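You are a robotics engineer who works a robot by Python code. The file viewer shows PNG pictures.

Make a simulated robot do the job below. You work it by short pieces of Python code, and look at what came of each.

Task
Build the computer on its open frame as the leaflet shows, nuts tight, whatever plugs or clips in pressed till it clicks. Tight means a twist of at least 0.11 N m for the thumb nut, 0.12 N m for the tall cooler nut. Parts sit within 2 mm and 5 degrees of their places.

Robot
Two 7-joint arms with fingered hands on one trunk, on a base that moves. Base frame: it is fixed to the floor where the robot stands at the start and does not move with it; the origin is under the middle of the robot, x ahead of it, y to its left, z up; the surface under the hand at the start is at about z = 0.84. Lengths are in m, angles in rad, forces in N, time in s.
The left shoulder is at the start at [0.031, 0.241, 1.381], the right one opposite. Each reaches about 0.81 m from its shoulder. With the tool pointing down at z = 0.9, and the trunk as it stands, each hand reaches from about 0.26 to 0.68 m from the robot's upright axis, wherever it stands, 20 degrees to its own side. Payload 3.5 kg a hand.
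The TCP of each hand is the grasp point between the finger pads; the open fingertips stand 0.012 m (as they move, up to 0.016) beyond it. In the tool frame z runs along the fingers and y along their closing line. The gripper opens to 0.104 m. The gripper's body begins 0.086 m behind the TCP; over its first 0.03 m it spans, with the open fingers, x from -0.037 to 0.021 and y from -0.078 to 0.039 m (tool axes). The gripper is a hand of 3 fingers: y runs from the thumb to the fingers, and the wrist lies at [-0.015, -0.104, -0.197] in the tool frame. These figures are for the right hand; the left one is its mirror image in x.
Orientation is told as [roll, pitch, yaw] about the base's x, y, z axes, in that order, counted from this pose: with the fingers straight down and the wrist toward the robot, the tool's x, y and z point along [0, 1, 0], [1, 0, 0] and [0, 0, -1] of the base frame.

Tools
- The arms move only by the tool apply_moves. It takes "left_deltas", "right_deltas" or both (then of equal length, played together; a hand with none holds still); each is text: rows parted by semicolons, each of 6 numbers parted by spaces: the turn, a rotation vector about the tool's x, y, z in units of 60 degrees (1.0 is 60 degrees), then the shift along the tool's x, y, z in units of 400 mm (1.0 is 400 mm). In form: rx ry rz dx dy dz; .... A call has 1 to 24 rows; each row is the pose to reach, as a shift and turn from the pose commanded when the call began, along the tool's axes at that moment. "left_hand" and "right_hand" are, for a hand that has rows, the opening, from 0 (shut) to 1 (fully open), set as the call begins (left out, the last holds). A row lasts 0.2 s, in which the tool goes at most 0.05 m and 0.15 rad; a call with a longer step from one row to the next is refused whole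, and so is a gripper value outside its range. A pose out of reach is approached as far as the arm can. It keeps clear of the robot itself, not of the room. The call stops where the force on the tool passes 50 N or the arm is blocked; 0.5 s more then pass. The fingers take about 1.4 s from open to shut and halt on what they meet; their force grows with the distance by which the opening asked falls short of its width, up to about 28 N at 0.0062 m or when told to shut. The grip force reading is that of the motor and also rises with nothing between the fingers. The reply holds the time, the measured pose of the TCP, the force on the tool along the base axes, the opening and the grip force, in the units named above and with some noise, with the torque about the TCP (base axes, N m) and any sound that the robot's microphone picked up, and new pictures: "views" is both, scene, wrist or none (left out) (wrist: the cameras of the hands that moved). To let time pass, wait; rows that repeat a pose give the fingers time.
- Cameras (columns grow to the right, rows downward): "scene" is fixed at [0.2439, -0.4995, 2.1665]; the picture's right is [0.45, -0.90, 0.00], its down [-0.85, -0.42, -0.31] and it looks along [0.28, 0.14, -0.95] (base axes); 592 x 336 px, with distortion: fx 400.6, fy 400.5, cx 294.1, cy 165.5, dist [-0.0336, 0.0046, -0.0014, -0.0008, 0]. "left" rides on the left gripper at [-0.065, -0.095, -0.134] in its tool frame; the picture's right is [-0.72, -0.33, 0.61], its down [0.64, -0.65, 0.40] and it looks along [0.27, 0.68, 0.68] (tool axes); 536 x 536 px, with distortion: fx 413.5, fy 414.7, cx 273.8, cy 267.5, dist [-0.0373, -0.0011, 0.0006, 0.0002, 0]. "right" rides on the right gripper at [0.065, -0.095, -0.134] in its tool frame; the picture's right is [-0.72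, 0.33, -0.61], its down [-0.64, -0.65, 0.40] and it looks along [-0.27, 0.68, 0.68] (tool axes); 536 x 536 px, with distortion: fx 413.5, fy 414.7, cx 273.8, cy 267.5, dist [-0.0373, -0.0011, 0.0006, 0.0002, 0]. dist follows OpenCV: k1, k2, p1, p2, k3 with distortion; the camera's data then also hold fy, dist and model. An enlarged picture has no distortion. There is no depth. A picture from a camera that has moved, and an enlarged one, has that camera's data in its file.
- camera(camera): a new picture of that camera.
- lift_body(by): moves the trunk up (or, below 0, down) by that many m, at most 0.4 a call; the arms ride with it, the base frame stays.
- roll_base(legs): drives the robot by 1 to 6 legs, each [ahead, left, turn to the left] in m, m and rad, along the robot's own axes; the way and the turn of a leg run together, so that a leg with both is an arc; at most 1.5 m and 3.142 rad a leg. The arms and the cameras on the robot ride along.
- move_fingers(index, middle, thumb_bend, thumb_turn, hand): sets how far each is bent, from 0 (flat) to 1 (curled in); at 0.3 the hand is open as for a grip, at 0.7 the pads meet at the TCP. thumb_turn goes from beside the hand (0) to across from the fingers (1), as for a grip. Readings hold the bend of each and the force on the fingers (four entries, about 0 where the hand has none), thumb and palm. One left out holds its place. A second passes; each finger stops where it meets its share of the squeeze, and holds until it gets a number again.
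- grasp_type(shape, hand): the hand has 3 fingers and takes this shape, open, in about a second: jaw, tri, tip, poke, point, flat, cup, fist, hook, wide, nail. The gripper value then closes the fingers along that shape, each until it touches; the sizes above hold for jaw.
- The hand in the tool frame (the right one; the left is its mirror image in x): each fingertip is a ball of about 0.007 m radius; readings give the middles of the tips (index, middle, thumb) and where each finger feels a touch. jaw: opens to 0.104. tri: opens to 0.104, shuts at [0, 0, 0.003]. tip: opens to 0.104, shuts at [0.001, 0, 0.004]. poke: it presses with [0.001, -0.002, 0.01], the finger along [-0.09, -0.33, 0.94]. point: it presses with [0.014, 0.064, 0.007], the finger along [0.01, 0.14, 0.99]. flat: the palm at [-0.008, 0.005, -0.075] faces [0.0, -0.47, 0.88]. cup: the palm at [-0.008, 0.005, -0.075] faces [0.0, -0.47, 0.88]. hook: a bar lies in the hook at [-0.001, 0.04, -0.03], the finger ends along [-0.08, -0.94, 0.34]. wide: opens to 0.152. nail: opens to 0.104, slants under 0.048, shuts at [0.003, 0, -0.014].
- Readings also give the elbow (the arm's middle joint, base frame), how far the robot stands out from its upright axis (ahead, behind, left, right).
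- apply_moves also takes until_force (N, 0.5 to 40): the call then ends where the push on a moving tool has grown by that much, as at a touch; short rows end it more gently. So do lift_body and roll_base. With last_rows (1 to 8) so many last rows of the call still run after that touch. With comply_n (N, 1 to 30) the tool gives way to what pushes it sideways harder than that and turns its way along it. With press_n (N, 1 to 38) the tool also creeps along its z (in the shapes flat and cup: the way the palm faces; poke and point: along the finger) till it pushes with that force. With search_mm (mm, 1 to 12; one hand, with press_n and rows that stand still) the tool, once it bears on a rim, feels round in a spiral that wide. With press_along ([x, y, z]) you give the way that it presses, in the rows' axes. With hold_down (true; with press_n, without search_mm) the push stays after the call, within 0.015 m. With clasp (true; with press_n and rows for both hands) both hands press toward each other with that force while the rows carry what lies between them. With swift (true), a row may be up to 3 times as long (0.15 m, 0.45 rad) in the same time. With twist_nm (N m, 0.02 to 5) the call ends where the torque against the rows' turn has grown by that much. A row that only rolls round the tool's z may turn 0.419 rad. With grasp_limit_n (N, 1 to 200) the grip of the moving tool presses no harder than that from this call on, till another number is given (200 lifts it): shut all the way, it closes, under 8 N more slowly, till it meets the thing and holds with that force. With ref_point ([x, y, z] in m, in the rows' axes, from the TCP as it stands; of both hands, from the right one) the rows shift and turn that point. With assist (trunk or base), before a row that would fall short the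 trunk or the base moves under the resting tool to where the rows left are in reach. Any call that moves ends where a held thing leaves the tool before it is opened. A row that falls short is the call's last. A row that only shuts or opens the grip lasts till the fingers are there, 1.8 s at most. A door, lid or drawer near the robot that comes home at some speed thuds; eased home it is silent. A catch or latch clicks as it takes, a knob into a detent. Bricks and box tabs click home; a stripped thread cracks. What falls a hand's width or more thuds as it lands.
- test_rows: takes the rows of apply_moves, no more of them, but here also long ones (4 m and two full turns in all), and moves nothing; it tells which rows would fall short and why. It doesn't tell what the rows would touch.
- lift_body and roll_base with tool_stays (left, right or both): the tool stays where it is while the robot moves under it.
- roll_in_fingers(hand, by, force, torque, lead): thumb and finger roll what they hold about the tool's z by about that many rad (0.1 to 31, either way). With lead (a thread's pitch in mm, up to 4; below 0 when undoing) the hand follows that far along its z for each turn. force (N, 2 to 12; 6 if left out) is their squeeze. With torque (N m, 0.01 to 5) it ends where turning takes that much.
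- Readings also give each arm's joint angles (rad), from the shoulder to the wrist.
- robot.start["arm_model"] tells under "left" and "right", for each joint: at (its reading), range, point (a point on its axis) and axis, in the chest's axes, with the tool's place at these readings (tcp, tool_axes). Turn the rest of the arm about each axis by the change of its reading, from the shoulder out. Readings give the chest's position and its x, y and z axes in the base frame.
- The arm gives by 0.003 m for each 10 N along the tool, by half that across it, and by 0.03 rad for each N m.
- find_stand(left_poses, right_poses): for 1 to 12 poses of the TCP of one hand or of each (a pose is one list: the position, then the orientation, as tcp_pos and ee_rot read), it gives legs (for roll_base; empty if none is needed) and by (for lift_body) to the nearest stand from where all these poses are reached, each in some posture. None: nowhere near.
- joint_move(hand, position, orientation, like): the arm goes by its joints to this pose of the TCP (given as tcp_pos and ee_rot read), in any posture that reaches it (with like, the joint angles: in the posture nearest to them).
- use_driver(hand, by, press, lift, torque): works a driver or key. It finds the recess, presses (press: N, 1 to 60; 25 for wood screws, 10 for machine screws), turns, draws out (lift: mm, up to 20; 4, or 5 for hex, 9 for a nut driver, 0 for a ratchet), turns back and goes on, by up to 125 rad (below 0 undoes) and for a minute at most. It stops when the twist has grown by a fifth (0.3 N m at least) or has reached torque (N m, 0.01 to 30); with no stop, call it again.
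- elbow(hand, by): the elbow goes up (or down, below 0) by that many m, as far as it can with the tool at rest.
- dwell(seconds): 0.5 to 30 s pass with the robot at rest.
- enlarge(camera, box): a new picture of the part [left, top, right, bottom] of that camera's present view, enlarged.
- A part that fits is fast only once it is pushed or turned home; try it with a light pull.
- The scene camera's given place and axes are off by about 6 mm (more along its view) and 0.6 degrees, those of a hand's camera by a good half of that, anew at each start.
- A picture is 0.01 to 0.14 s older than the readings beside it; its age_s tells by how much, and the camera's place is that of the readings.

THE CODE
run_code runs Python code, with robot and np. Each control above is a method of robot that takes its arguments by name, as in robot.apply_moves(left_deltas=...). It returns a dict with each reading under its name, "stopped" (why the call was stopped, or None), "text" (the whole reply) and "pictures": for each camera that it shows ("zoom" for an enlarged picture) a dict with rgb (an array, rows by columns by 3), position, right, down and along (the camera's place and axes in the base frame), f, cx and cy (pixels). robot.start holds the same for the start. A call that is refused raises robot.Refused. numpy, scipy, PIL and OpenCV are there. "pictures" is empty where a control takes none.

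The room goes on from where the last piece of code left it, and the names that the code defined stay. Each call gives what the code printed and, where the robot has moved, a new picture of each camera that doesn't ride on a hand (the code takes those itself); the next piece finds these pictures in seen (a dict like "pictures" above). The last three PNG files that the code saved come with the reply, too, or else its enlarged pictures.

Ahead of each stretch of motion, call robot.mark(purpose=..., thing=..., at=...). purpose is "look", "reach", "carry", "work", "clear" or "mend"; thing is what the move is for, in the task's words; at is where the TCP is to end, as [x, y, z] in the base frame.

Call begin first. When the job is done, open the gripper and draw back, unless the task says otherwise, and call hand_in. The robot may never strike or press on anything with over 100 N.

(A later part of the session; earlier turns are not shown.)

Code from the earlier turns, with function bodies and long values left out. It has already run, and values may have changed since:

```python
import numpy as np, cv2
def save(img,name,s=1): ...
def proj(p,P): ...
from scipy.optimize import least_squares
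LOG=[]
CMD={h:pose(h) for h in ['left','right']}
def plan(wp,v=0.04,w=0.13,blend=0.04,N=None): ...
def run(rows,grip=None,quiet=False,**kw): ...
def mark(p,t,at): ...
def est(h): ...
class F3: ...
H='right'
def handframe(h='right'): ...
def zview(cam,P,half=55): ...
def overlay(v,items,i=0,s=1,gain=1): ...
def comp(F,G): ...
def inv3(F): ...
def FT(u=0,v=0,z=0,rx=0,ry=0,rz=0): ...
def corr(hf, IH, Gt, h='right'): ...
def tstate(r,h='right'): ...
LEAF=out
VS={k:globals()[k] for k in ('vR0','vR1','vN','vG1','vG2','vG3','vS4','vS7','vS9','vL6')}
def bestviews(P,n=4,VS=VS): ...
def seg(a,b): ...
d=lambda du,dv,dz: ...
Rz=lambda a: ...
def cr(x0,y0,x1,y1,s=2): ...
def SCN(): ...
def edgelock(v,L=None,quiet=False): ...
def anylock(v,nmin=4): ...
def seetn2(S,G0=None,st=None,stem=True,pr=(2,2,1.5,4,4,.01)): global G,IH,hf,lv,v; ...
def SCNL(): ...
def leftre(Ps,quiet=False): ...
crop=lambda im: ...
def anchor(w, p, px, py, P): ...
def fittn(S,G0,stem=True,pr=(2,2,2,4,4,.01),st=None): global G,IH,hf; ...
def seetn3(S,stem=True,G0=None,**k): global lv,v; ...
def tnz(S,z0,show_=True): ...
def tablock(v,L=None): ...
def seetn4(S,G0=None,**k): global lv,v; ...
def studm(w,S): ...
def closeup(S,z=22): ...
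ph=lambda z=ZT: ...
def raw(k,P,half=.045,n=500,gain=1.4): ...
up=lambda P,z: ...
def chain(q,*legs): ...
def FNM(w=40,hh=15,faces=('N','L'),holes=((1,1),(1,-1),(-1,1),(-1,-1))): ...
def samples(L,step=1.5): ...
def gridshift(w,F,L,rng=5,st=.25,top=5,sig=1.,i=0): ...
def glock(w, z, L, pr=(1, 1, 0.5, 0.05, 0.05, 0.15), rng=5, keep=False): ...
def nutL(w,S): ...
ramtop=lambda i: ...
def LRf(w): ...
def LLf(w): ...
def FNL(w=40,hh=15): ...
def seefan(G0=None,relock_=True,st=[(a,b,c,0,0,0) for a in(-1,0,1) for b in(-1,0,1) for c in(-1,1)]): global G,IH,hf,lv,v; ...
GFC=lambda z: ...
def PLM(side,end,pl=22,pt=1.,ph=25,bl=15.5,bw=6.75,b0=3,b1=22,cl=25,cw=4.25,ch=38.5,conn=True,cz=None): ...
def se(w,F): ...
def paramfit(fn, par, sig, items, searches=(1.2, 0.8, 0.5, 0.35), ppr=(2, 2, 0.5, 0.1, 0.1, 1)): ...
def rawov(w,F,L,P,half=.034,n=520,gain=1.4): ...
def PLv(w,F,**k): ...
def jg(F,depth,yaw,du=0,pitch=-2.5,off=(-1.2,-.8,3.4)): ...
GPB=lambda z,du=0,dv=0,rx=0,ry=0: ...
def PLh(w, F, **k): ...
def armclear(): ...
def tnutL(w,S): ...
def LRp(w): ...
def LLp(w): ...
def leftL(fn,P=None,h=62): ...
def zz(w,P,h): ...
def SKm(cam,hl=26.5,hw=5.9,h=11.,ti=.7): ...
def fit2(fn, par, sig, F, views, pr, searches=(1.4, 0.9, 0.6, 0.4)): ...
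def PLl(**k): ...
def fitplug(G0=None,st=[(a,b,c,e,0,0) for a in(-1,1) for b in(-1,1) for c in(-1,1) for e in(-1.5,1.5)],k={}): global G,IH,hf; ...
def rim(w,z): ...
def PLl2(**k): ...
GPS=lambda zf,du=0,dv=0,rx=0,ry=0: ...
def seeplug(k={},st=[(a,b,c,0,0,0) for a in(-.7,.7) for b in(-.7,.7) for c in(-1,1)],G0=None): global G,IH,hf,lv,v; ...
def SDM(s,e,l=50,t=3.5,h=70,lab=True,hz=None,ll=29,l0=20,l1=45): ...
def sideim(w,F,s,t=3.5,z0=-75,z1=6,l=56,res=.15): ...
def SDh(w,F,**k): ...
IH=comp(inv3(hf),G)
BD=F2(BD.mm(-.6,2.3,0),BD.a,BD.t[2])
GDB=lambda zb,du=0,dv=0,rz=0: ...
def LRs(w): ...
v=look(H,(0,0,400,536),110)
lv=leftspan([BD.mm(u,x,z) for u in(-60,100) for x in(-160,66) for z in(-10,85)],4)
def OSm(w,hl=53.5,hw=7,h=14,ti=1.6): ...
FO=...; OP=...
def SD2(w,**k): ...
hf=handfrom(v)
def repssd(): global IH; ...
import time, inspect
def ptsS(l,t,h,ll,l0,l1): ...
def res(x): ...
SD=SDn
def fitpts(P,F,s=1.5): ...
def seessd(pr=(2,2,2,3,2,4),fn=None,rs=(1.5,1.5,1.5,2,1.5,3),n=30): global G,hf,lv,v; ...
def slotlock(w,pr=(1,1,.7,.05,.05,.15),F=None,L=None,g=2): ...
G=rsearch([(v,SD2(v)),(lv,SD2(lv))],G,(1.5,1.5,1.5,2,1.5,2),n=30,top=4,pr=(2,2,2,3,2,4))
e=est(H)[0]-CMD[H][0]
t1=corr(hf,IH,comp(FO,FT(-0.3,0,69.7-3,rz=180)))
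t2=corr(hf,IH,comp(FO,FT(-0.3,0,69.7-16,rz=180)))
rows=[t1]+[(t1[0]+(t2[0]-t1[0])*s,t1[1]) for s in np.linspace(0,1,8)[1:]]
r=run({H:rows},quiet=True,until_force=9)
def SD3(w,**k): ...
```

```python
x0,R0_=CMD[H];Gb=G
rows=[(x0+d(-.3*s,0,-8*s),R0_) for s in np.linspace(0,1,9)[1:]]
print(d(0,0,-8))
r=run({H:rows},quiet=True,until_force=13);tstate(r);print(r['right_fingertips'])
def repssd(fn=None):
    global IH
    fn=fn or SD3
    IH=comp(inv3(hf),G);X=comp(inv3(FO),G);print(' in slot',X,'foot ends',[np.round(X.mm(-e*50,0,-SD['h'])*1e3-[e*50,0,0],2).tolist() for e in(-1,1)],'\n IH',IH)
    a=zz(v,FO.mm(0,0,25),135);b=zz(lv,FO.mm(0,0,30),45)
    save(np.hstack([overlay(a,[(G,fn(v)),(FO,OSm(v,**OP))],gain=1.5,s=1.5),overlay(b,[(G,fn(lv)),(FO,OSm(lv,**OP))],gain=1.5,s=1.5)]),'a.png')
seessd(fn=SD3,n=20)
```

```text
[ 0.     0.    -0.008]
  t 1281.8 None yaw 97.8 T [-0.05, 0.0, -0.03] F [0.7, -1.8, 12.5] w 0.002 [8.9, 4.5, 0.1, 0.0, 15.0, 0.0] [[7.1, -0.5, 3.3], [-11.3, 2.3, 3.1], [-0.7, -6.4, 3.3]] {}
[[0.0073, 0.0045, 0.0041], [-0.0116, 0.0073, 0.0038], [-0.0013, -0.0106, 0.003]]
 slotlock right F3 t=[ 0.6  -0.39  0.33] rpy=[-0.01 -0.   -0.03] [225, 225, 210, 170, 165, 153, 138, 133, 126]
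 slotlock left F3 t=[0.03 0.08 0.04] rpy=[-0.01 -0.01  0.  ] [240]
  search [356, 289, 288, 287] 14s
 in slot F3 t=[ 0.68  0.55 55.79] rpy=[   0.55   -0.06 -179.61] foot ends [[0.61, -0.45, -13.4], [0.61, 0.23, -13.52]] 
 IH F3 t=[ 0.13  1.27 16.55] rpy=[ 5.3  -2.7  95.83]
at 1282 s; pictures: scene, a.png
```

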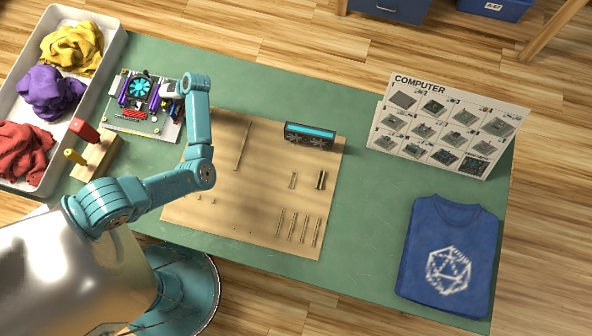

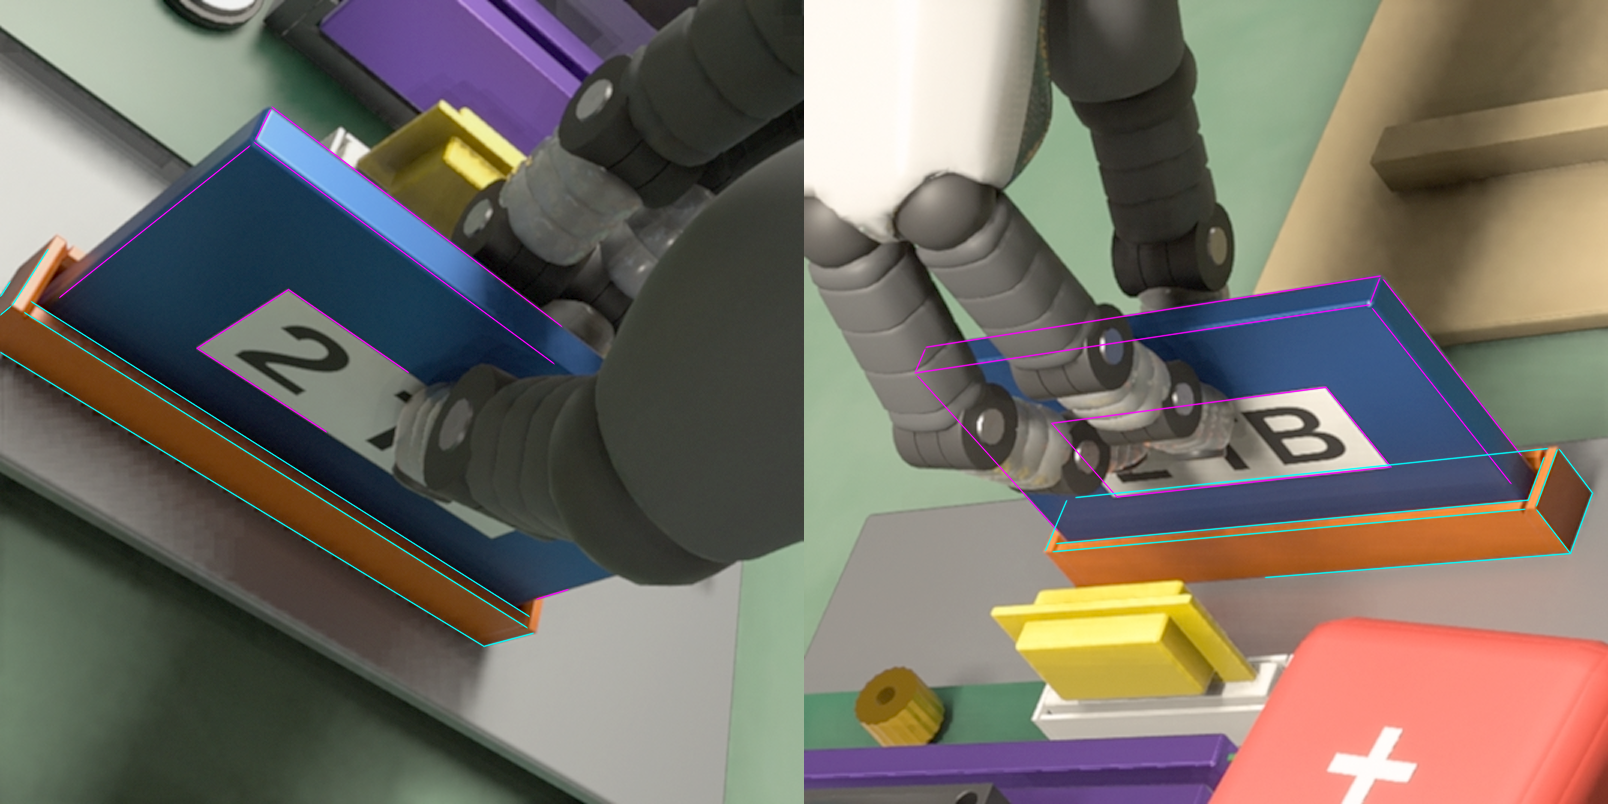

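```python
x1,R0_=CMD[H]
rows=[(x1+d(0.5*s,-.5*s,-8*s),R0_) for s in np.linspace(0,1,7)[1:]]
r=run({H:rows},quiet=True,until_force=10,grasp_limit_n=16);tstate(r);print(r['right_fingertips'],r['right_tcp_pos'],CMD[H][0],x0)
```

```text
t 1283.5 None yaw 97.9 T [-0.05, 0.03, -0.03] F [1.2, 0.0, 15.0] w 0.0014 [13.9, 5.8, 0.0, 0.1, 20.3, 0.0] [[11.1, 0.1, 3.1], [-10.9, 2.2, 3.2], [1.6, -6.9, 3.5]] {}
[[0.011, 0.0036, 0.0035], [-0.0116, 0.0073, 0.0038], [-0.0002, -0.0115, 0.0035]] [0.6438, 0.1482, 0.9005] [0.6415 0.1467 0.8922] [0.6412 0.1472 0.9082]
at 1284 s; pictures: scene
```

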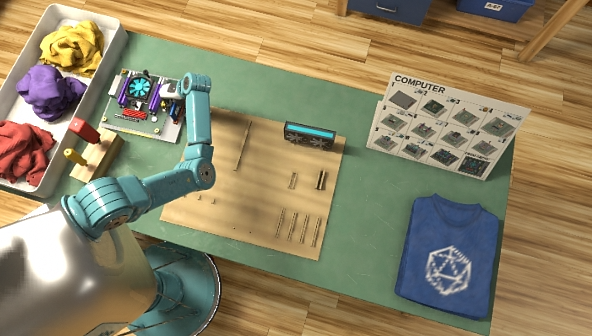

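```python
for i,x in enumerate(LOG):
    L_=[l for l in x['text'].split('\n') if 'hear' in l]
    if L_: print(i,x['time'],L_,'prev',np.round(BD.inv(np.array(LOG[i-1]['right_tcp_pos']))*1e3,1),LOG[i-1]['right_wrist_force'],'now',np.round(BD.inv(np.array(x['right_tcp_pos']))*1e3,1),x['right_wrist_force'])
IH=comp(inv3(handframe()),G)
seessd(fn=SD3,n=12,rs=(1,1,1,1,.5,1))
```

```text
85 303.3 ['heard: thud'] prev [-122.  -649.9   25.8] [0.6, 0.2, 0.1] now [-118.2 -455.8   87.5] [0.5, 0.0, 0.0]
289 758.6 ['heard: snap'] prev [-53.7 -72.8   1.9] [0.2, -0.9, -0.5] now [-52.3 -73.4  -2. ] [-0.4, -1.0, 4.4]
300 778.3 ['heard: snap'] prev [-51.5   6.3  20.6] [0.1, -0.6, 1.1] now [-51.8   6.   19.5] [2.0, -0.3, 2.2]
323 815.0 ['heard: snap'] prev [13.6 58.  39.6] [-1.7, 0.7, -0.2] now [10.6 59.5 31.3] [-4.8, -2.8, 10.2]
353 854.6 ['heard: snap'] prev [30.9 42.6 51. ] [0.7, -0.9, 4.5] now [31.5 40.9 45.2] [0.1, -0.4, 13.6]
365 877.5 ['heard: snap'] prev [ 32.5 -67.2  44.5] [0.4, 0.7, 0.8] now [ 31.3 -67.7  31.2] [-1.3, -1.2, 12.0]
396 924.7 ['heard: snap'] prev [ 32.3 -56.3  48.4] [-1.4, 0.1, 2.8] now [ 34.4 -58.2  45.1] [-1.9, -1.1, 12.8]
467 1232.3 ['heard: snap'] prev [29.6 -3.9 63.2] [0.4, 0.7, -0.8] now [30.6 -4.  56.1] [-2.9, -0.7, 5.5]
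480 1254.3 ['heard: snap'] prev [  8.3 -97.5  35.9] [1.9, -0.2, 2.1] now [  6.6 -97.6  31.2] [-2.1, -1.7, 19.3]
 slotlock right F3 t=[-0.59 -0.76 -0.31] rpy=[-0.01  0.   -0.04] [210, 209, 209, 207, 192, 189, 175, 165, 160]
 slotlock left F3 t=[-0.17  0.38 -0.78] rpy=[-0.    0.01  0.13] [220]
  search [365, 359, 359, 346] 9s
 in slot F3 t=[ 0.65  0.   55.74] rpy=[   0.11   -0.1  -179.52] foot ends [[0.53, -0.55, -13.42], [0.53, 0.29, -13.6]] 
 IH F3 t=[ 0.24  2.04 22.4 ] rpy=[ 4.95 -2.86 95.93]
at 1284 s; pictures: a.png
```

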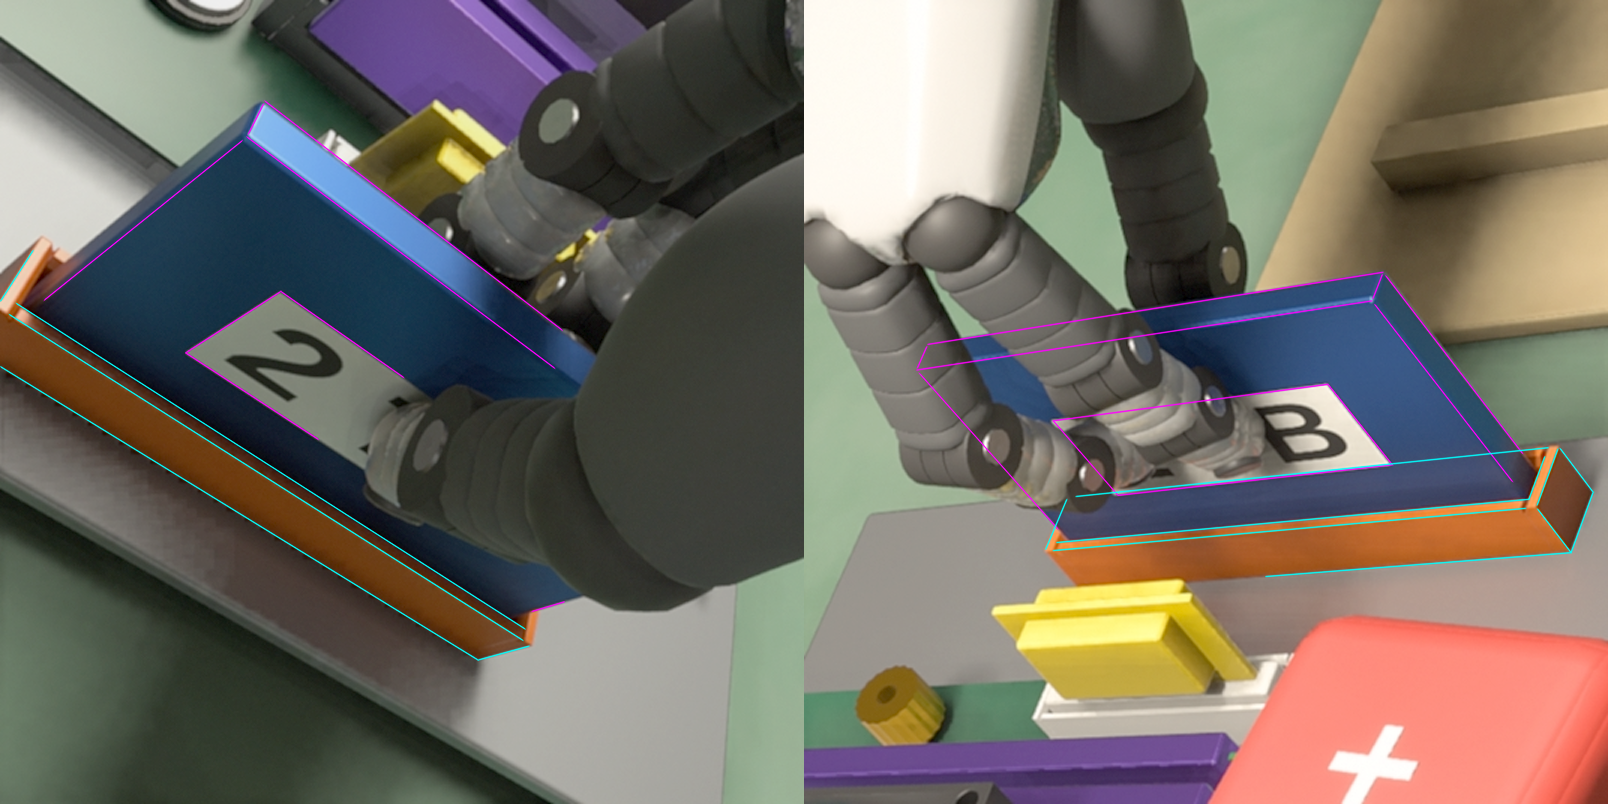

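```python
x2,R0_=CMD[H]
rows=[(x2,R0_)]*2+[(x2+d(0,0,-10*s),R0_) for s in np.linspace(0,1,6)[1:]]
r=run({H:rows},quiet=True,until_force=12,grasp_limit_n=200);tstate(r);print(r['right_fingertips'],r['right_tcp_pos'],CMD[H][0])
```

```text
t 1285.4 stopped in row 7 (right hand): the force on the tool changed by as much as was asked; the commanded pose now lies on the row's line, as far along as the tool got yaw 97.8 T [-0.03, 0.03, -0.02] F [-3.1, -2.1, 4.5] w 0.0009 [18.0, 9.6, 0.1, 0.1, 28.5, 0.1] [[5.5, 0.2, 3.9], [-9.8, 2.8, 2.9], [-1.3, -4.8, 3.6]] {}
[[0.0064, 0.005, 0.0042], [-0.0103, 0.007, 0.0046], [-0.0008, -0.0089, 0.0019]] [0.6422, 0.1473, 0.8993] [0.6422 0.1473 0.8993]
at 1285 s; pictures: scene
```

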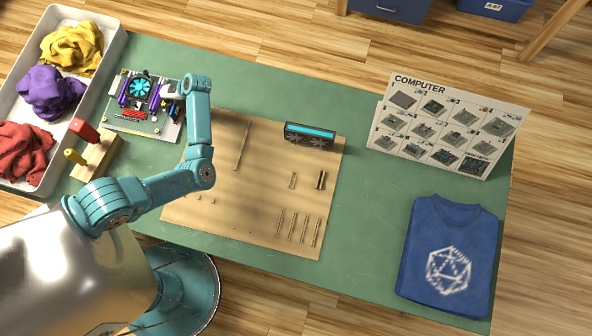

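```python
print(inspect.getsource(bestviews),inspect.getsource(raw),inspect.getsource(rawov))
PG=np.array([.745,-.31,.9]);print(bestviews(PG))
sz=zview('scene',PG,28);save(overlay(sz,[],gain=1.4,s=2),'a.png')
save(np.hstack([cr(400,640,760,860,2.2),cr(760,640,1120,860,2.2)]),'b.png');save(np.hstack([cr(1120,650,1480,900,3),cv2.resize(cr(680,595,770,660,6),(750,750))]),'c.png')
```

```text
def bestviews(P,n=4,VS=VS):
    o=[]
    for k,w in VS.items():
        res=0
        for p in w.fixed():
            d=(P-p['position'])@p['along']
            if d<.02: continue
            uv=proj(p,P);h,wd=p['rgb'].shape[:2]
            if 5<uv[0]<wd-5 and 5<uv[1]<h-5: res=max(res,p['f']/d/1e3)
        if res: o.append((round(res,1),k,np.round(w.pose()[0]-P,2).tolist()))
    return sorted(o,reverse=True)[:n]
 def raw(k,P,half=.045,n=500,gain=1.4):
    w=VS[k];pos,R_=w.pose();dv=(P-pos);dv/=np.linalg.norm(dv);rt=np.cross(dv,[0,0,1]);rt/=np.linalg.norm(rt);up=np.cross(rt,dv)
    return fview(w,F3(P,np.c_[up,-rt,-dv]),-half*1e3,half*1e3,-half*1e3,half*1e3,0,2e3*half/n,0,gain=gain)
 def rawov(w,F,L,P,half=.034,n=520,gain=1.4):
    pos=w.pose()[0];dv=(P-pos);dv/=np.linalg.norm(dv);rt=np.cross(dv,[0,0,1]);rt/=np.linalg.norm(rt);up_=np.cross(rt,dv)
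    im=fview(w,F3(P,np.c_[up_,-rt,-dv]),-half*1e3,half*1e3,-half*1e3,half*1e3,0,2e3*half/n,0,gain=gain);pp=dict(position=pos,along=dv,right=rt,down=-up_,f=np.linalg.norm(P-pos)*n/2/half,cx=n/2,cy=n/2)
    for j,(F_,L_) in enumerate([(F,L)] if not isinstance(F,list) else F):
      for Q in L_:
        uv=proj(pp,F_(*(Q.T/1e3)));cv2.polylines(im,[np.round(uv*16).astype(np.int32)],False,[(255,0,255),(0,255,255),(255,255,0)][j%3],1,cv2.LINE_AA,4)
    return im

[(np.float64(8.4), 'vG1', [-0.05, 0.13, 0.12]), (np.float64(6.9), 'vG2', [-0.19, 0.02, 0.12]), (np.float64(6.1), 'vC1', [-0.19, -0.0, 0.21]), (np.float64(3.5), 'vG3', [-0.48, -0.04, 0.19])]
at 1285 s; pictures: a.png, b.png, c.png
```

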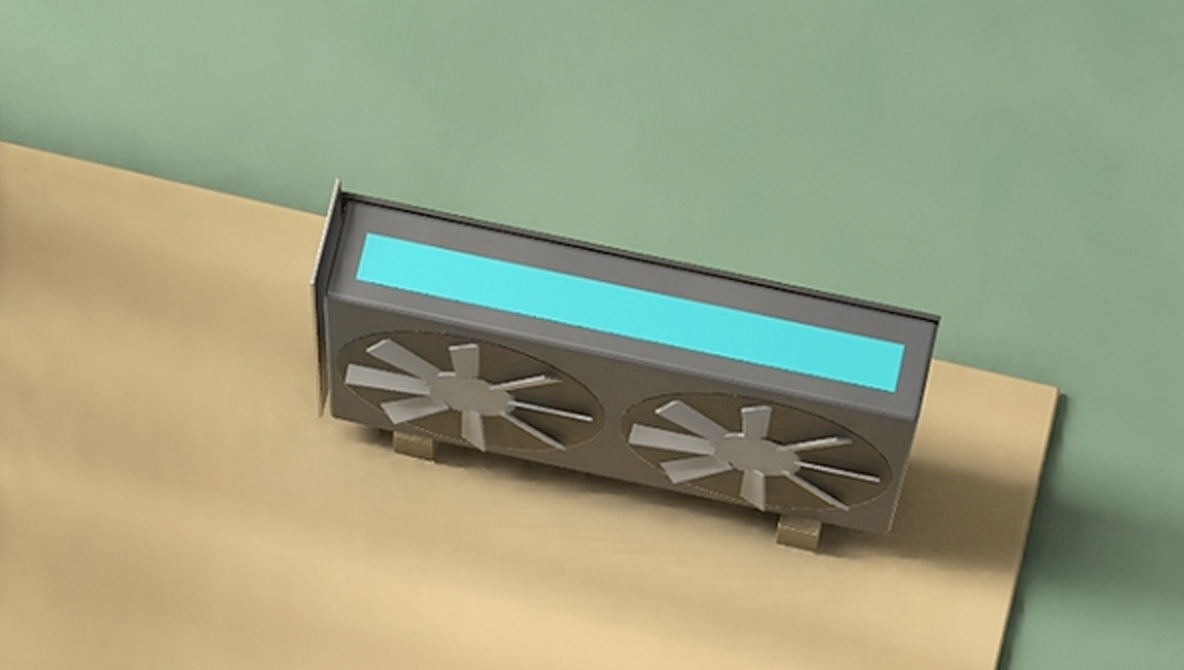

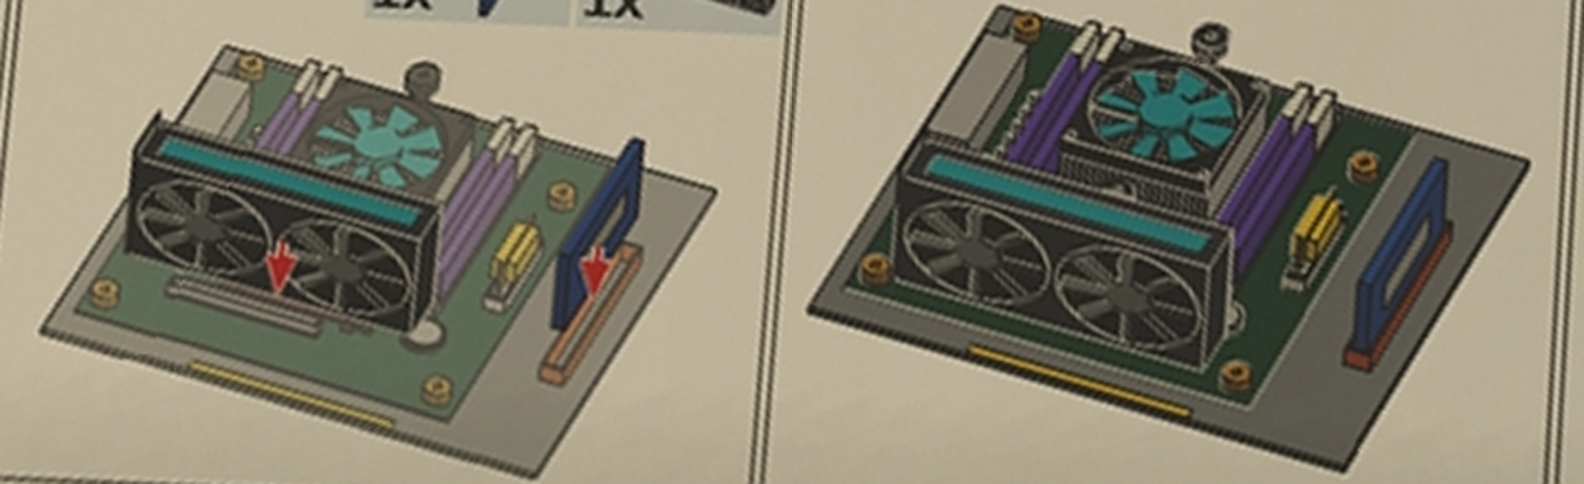

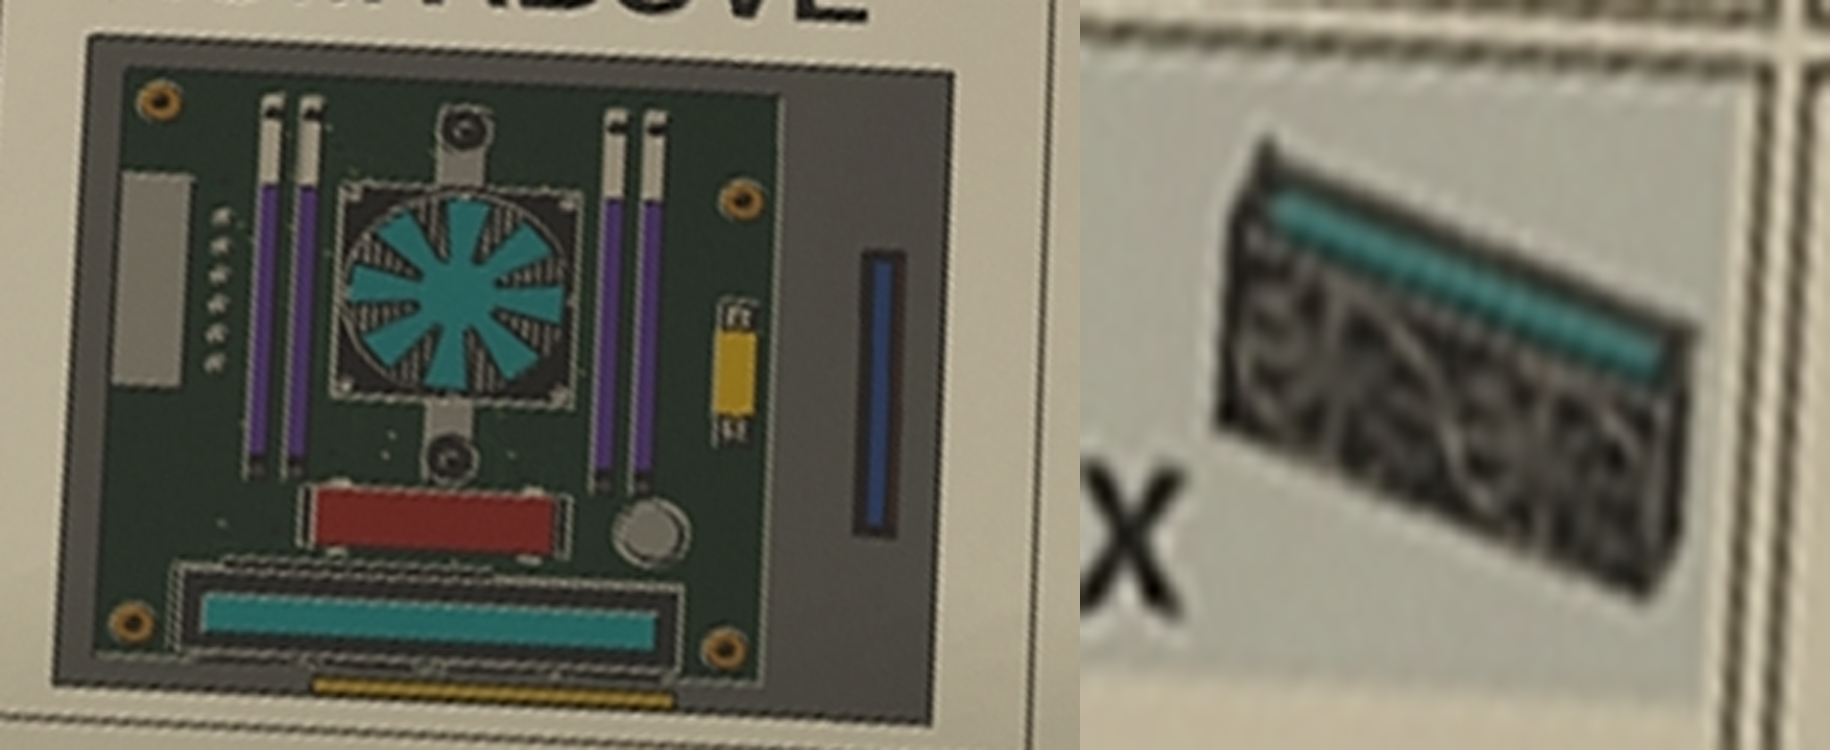

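```python
print(bestviews(PG,14));print(bestviews(np.array([.73,-.24,.87]),10));print(bestviews(np.array([.76,-.38,.87]),10))
ks=[k for _,k,_ in bestviews(PG,6)]
ims=[raw(k,PG-[0,0,.01],.115,600) for k in ks];save(np.vstack([np.hstack(ims[:3]),np.hstack(ims[3:6])]),'a.png')
```

```text
[(np.float64(8.4), 'vG1', [-0.05, 0.13, 0.12]), (np.float64(6.9), 'vG2', [-0.19, 0.02, 0.12]), (np.float64(6.1), 'vC1', [-0.19, -0.0, 0.21]), (np.float64(3.5), 'vG3', [-0.48, -0.04, 0.19]), (np.float64(3.3), 'vR1', [-0.38, 0.07, 0.34]), (np.float64(3.1), 'vR0', [-0.44, 0.11, 0.34]), (np.float64(2.1), 'vC2', [-0.18, -0.01, 0.1]), (np.float64(1.8), 'vS9', [-0.49, -0.19, 1.26]), (np.float64(1.8), 'vS7', [-0.49, -0.19, 1.26]), (np.float64(1.8), 'vS4', [-0.49, -0.19, 1.26])]
[(np.float64(10.0), 'vG1', [-0.03, 0.06, 0.15]), (np.float64(7.3), 'vG2', [-0.18, -0.05, 0.15]), (np.float64(5.9), 'vC1', [-0.18, -0.07, 0.24]), (np.float64(4.7), 'vA1', [-0.34, -0.23, 0.21]), (np.float64(4.0), 'vN', [-0.36, 0.09, 0.17]), (np.float64(3.4), 'vG3', [-0.47, -0.11, 0.22]), (np.float64(3.3), 'vR1', [-0.37, 0.0, 0.37]), (np.float64(3.1), 'vR0', [-0.42, 0.04, 0.37]), (np.float64(2.1), 'vC2', [-0.17, -0.08, 0.13]), (np.float64(1.8), 'vS9', [-0.48, -0.26, 1.29])]
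[(np.float64(8.6), 'vP1', [-0.13, 0.16, 0.18]), (np.float64(6.0), 'vG1', [-0.06, 0.2, 0.15]), (np.float64(5.5), 'vG2', [-0.21, 0.09, 0.15]), (np.float64(5.4), 'vC1', [-0.21, 0.07, 0.24]), (np.float64(3.4), 'vG3', [-0.5, 0.03, 0.22]), (np.float64(3.1), 'vR1', [-0.4, 0.14, 0.37]), (np.float64(2.8), 'vR0', [-0.45, 0.18, 0.37]), (np.float64(1.8), 'vS9', [-0.51, -0.12, 1.29]), (np.float64(1.8), 'vS7', [-0.51, -0.12, 1.29]), (np.float64(1.8), 'vS4', [-0.51, -0.12, 1.29])]
at 1285 s; pictures: a.png
```

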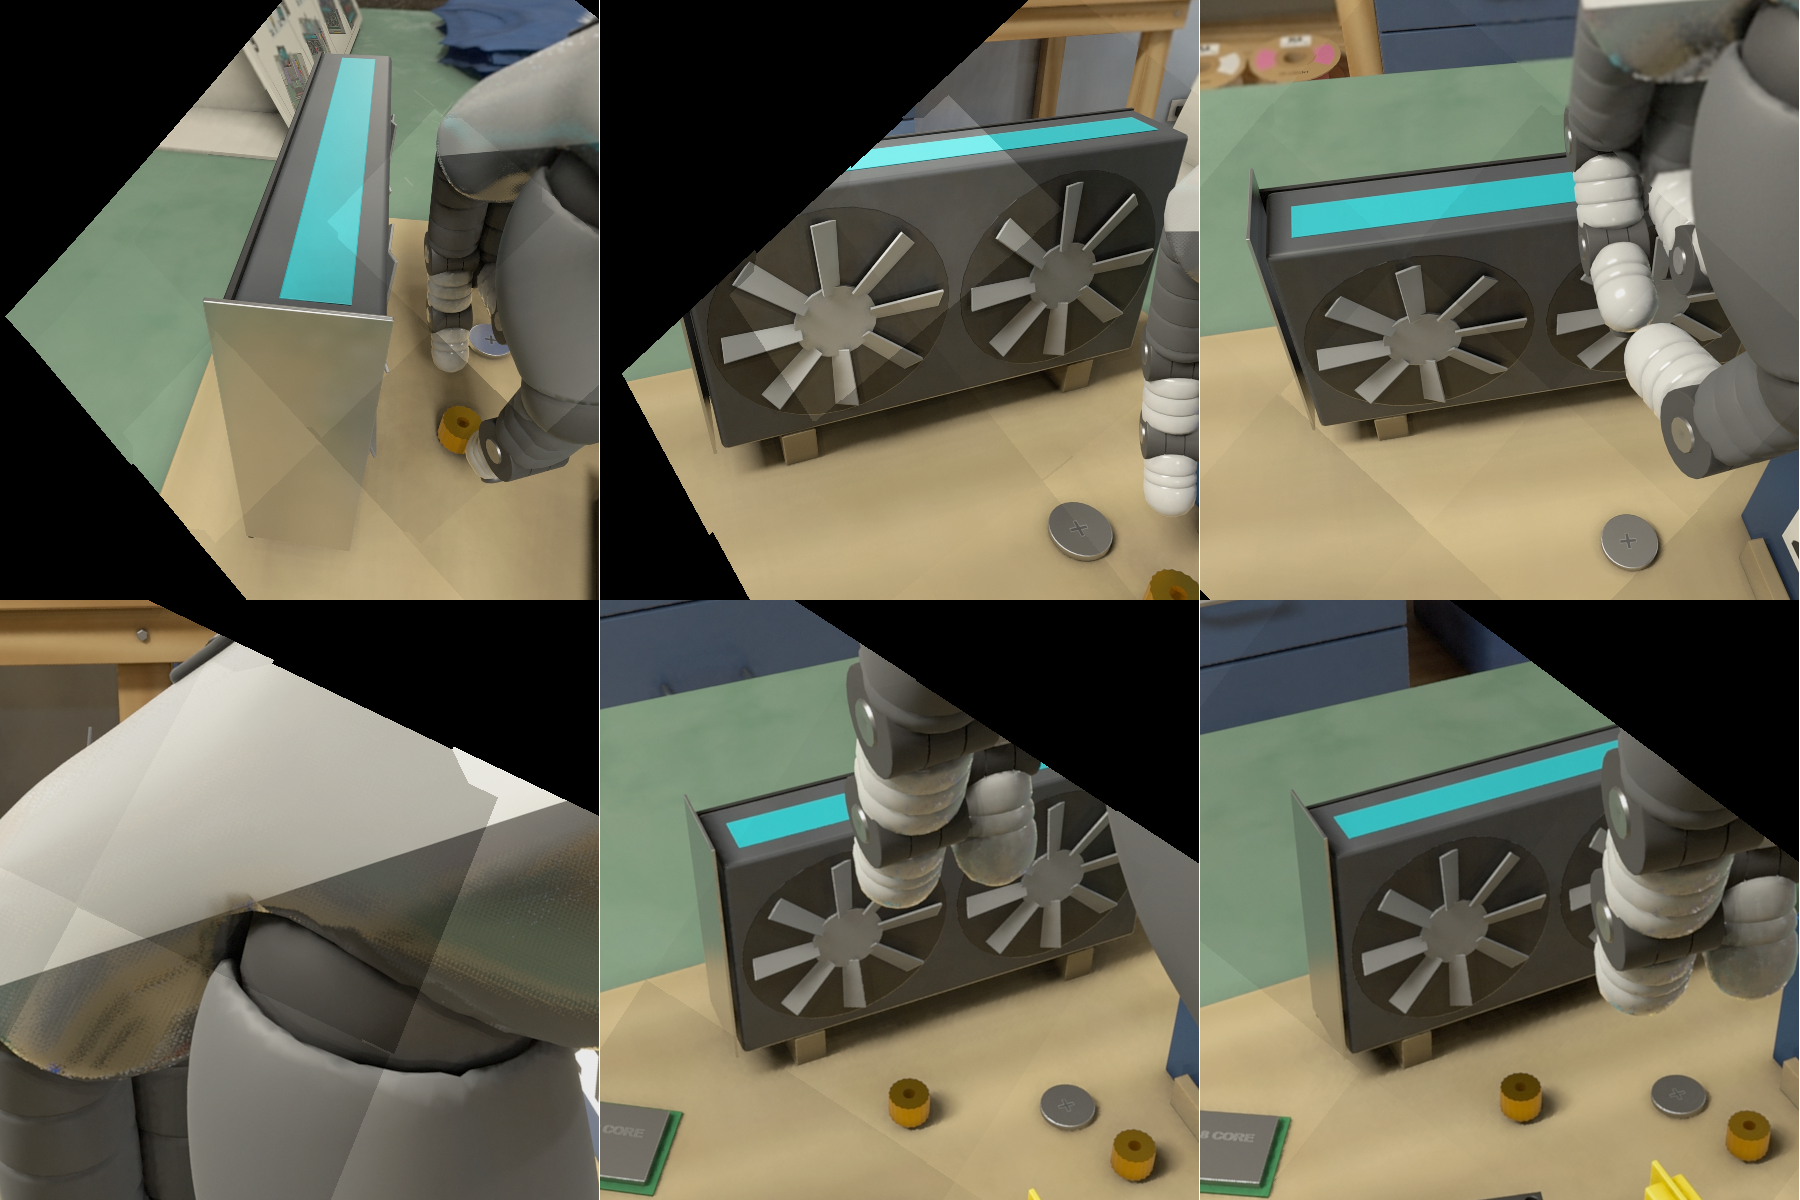

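```python
def vpp(w,P,half,n):
    pos=w.pose()[0];dv=(P-pos);dv/=np.linalg.norm(dv);rt=np.cross(dv,[0,0,1]);rt/=np.linalg.norm(rt);up_=np.cross(rt,dv)
    return dict(position=pos,along=dv,right=rt,down=-up_,f=np.linalg.norm(P-pos)*n/2/half,cx=n/2,cy=n/2)
P0=PG-[0,0,.01];pp={k:vpp(VS[k],P0,.115,600) for k in ['vG1','vG2','vC1','vR1','vR0']};pp['s']=sz.fixed()[0]
GP=dict(sl=75,sw=7,xf=-13,xb=13,yl=83,yr=-83,hh=78,bf=-14,bb=18,by=86,bt=4,bz=-90,px=15,pz=1)
def gpts(sl,sw,xf,xb,yl,yr,hh,bf,bb,by,bt,bz,px,pz):
    return dict(slb=(sw,sl,0),slf=(-sw,sl,0),srb=(sw,-sl,0),srf=(-sw,-sl,0),btb=(bb,by,bt),btf=(bf,by,bt),bbb=(bb,by,bz),bbf=(bf,by,bz),fbl=(xf,yl,-hh),ftl=(xf,yl,-.5),ftr=(xf,yr,-.5),fbr=(xf,yr,-hh),pr=(px,yr,pz))
OBSG={'vG1':dict(slb=(280,298),slf=(352,304),srb=(340,58),srf=(374,58),btb=(205,299),btf=(392,318),bbb=(247,538),bbf=(350,550)),
'vG2':dict(srb=(533,117),srf=(557,129),fbl=(122,447),ftr=(586,137),fbr=(535,345),pr=(533,108)),
'vC1':dict(slb=(91,206),slf=(92,238),btb=(52,170),btf=(48,238),bbf=(113,430),ftl=(70,257),fbl=(121,425)),
'vR1':dict(slb=(126,223),slf=(139,248),btb=(86,195),btf=(115,250),bbf=(137,457),fbl=(144,451)),
'vR0':dict(slb=(133,217),slf=(148,239),btb=(92,189),btf=(124,238)),
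's':{k:(np.array(x)+.5)/2-.5 for k,x in dict(slb=(367,233),slf=(356,279),srb=(904,345),srf=(896,392),btb=(339,180),btf=(312,283),bbf=(321,416),pr=(940,317),ftr=(917,417),fbr=(890,533),fbl=(332,417)).items()}}
names=list(GP);G0=F3(np.array([.745,-.31,.935]),Rz(12)) if False else comp(F3(np.array([.745,-.31,.935]),np.eye(3)),FT(0,0,0,rz=12))
vk=list(OBSG)
def unpack(x): return comp(G0,FT(*x[:3],0,0,x[3])),{n:GP[n]+x[4+i] for i,n in enumerate(names)},x[4+len(names):].reshape(-1,3)
def res(x):
    F,q,sh=unpack(x);X=gpts(**q);e=[]
    for j,k in enumerate(vk):
        p=pp[k];sc=p['f']/np.linalg.norm(F.t-p['position'])/1e3
        for n,uv in OBSG[k].items(): e+=list((proj(p,F.mm(*X[n])+sh[j]/1e3)-uv)/sc/.4)
    return np.r_[e,(sh/np.array([[1.]]*5+[[2.]])).ravel(),x[4:4+len(names)]/10]
s=least_squares(res,np.zeros(4+len(names)+3*len(vk)),loss='soft_l1');FG,GP,sh=unpack(s.x);print(FG,{k:round(x,2) for k,x in GP.items()},sh.round(1),np.round(s.fun[:86]*.4,1))
```

```text
F3 t=[ 734.75 -321.22  953.27] rpy=[ 0.    0.   13.17] {'sl': np.float64(75.06), 'sw': np.float64(6.91), 'xf': np.float64(-12.63), 'xb': np.float64(13.0), 'yl': np.float64(82.44), 'yr': np.float64(-82.74), 'hh': np.float64(89.25), 'bf': np.float64(-13.34), 'bb': np.float64(17.73), 'by': np.float64(85.42), 'bt': np.float64(7.66), 'bz': np.float64(-91.12), 'px': np.float64(17.45), 'pz': np.float64(0.01)} [[ 0.7  1.2  0. ]
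 [-2.7 -1.1  0.1]
 [ 0.5 -0.3  0. ]
 [-0.2 -0.  -0.1]
 [-0.   0.3 -0.1]
 [ 1.2 -0.5 -0.3]] [-0.   0.1  0.1  0.2 -1.3 -0.6 -1.6 -0.2  0.   0.6  0.2 -0.2  0.4 -0.6 -0.1 -0.1 -0.7  0.2  0.2  0.2  0.8  1.1  0.5 -1.1 -1.4 -0.4 -1.1 -0.3 -0.   0.3  0.  -0.1 -0.6
 -0.1  0.3  0.2  0.5  0.1 -1.  -0.3  0.2 -0.1  0.   0.3  0.2 -0.1 -0.7  0.1 -0.5 -0.2  0.4  0.1  0.3 -0.3 -0.1  0.1  0.2 -0.3 -0.6  0.5  0.4 -0.1  0.1 -0.1 -0.  -0.3
  0.2  0.7 -0.3  0.4  0.1 -0.6  0.2 -0.8 -0.1 -0.1  0.   0.4  0.4  0.7 -0.5  0.2 -0.3 -1.1  0.3  0.5]
at 1285 s; pictures: none, as the robot has not moved
```

```python
GP={k:float(x) for k,x in GP.items()}
def GM0(q=None):
    q=q or GP;g=type('g',(),q)
    L=[np.array([[-g.sw,g.sl,0],[g.sw,g.sl,0],[g.sw,-g.sl,0],[-g.sw,-g.sl,0],[-g.sw,g.sl,0]]),np.array([[g.xf,g.yl,-.5],[g.xf,g.yr,-.5],[g.xf,g.yr,-g.hh],[g.xf,g.yl,-g.hh],[g.xf,g.yl,-.5]]),
       np.array([[g.bf,g.by,g.bt],[g.bb,g.by,g.bt],[g.bb,g.by,g.bz],[g.bf,g.by,g.bz],[g.bf,g.by,g.bt]]),seg((g.px,g.yl,g.pz),(g.px,g.yr,g.pz))]
    return L
shv={k:sh[j] for j,k in enumerate(vk)}
Fk=lambda k:F3(FG.t+shv[k]/1e3,FG.R)
a=rawov(VS['vG1'],[],[],FG.mm(4,75,0),.03,750,1.8);b=rawov(VS['vG1'],Fk('vG1'),GM0(),FG.mm(4,75,0),.03,750,1.8)
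c=rawov(VS['vC1'],[],[],FG.mm(4,75,0),.03,750,1.8);e=rawov(VS['vG2'],[],[],FG.mm(-10,60,-92),.04,750,2.2)
save(np.vstack([np.hstack([a,b]),np.hstack([c,e])]),'a.png')
a=rawov(VS['vP1'],[],[],FG.mm(4,-75,0),.03,750,1.8);b=rawov(VS['vG2'],[],[],FG.mm(4,-75,0),.03,750,1.8)
c=rawov(VS['vG1'],[],[],FG.mm(10,85,-90),.03,750,1.8);e=rawov(VS['vN'],[],[],FG.mm(0,50,-90),.05,750,2.2)
save(np.vstack([np.hstack([a,b]),np.hstack([c,e])]),'b.png')
```

```text
at 1285 s; pictures: a.png, b.png
```

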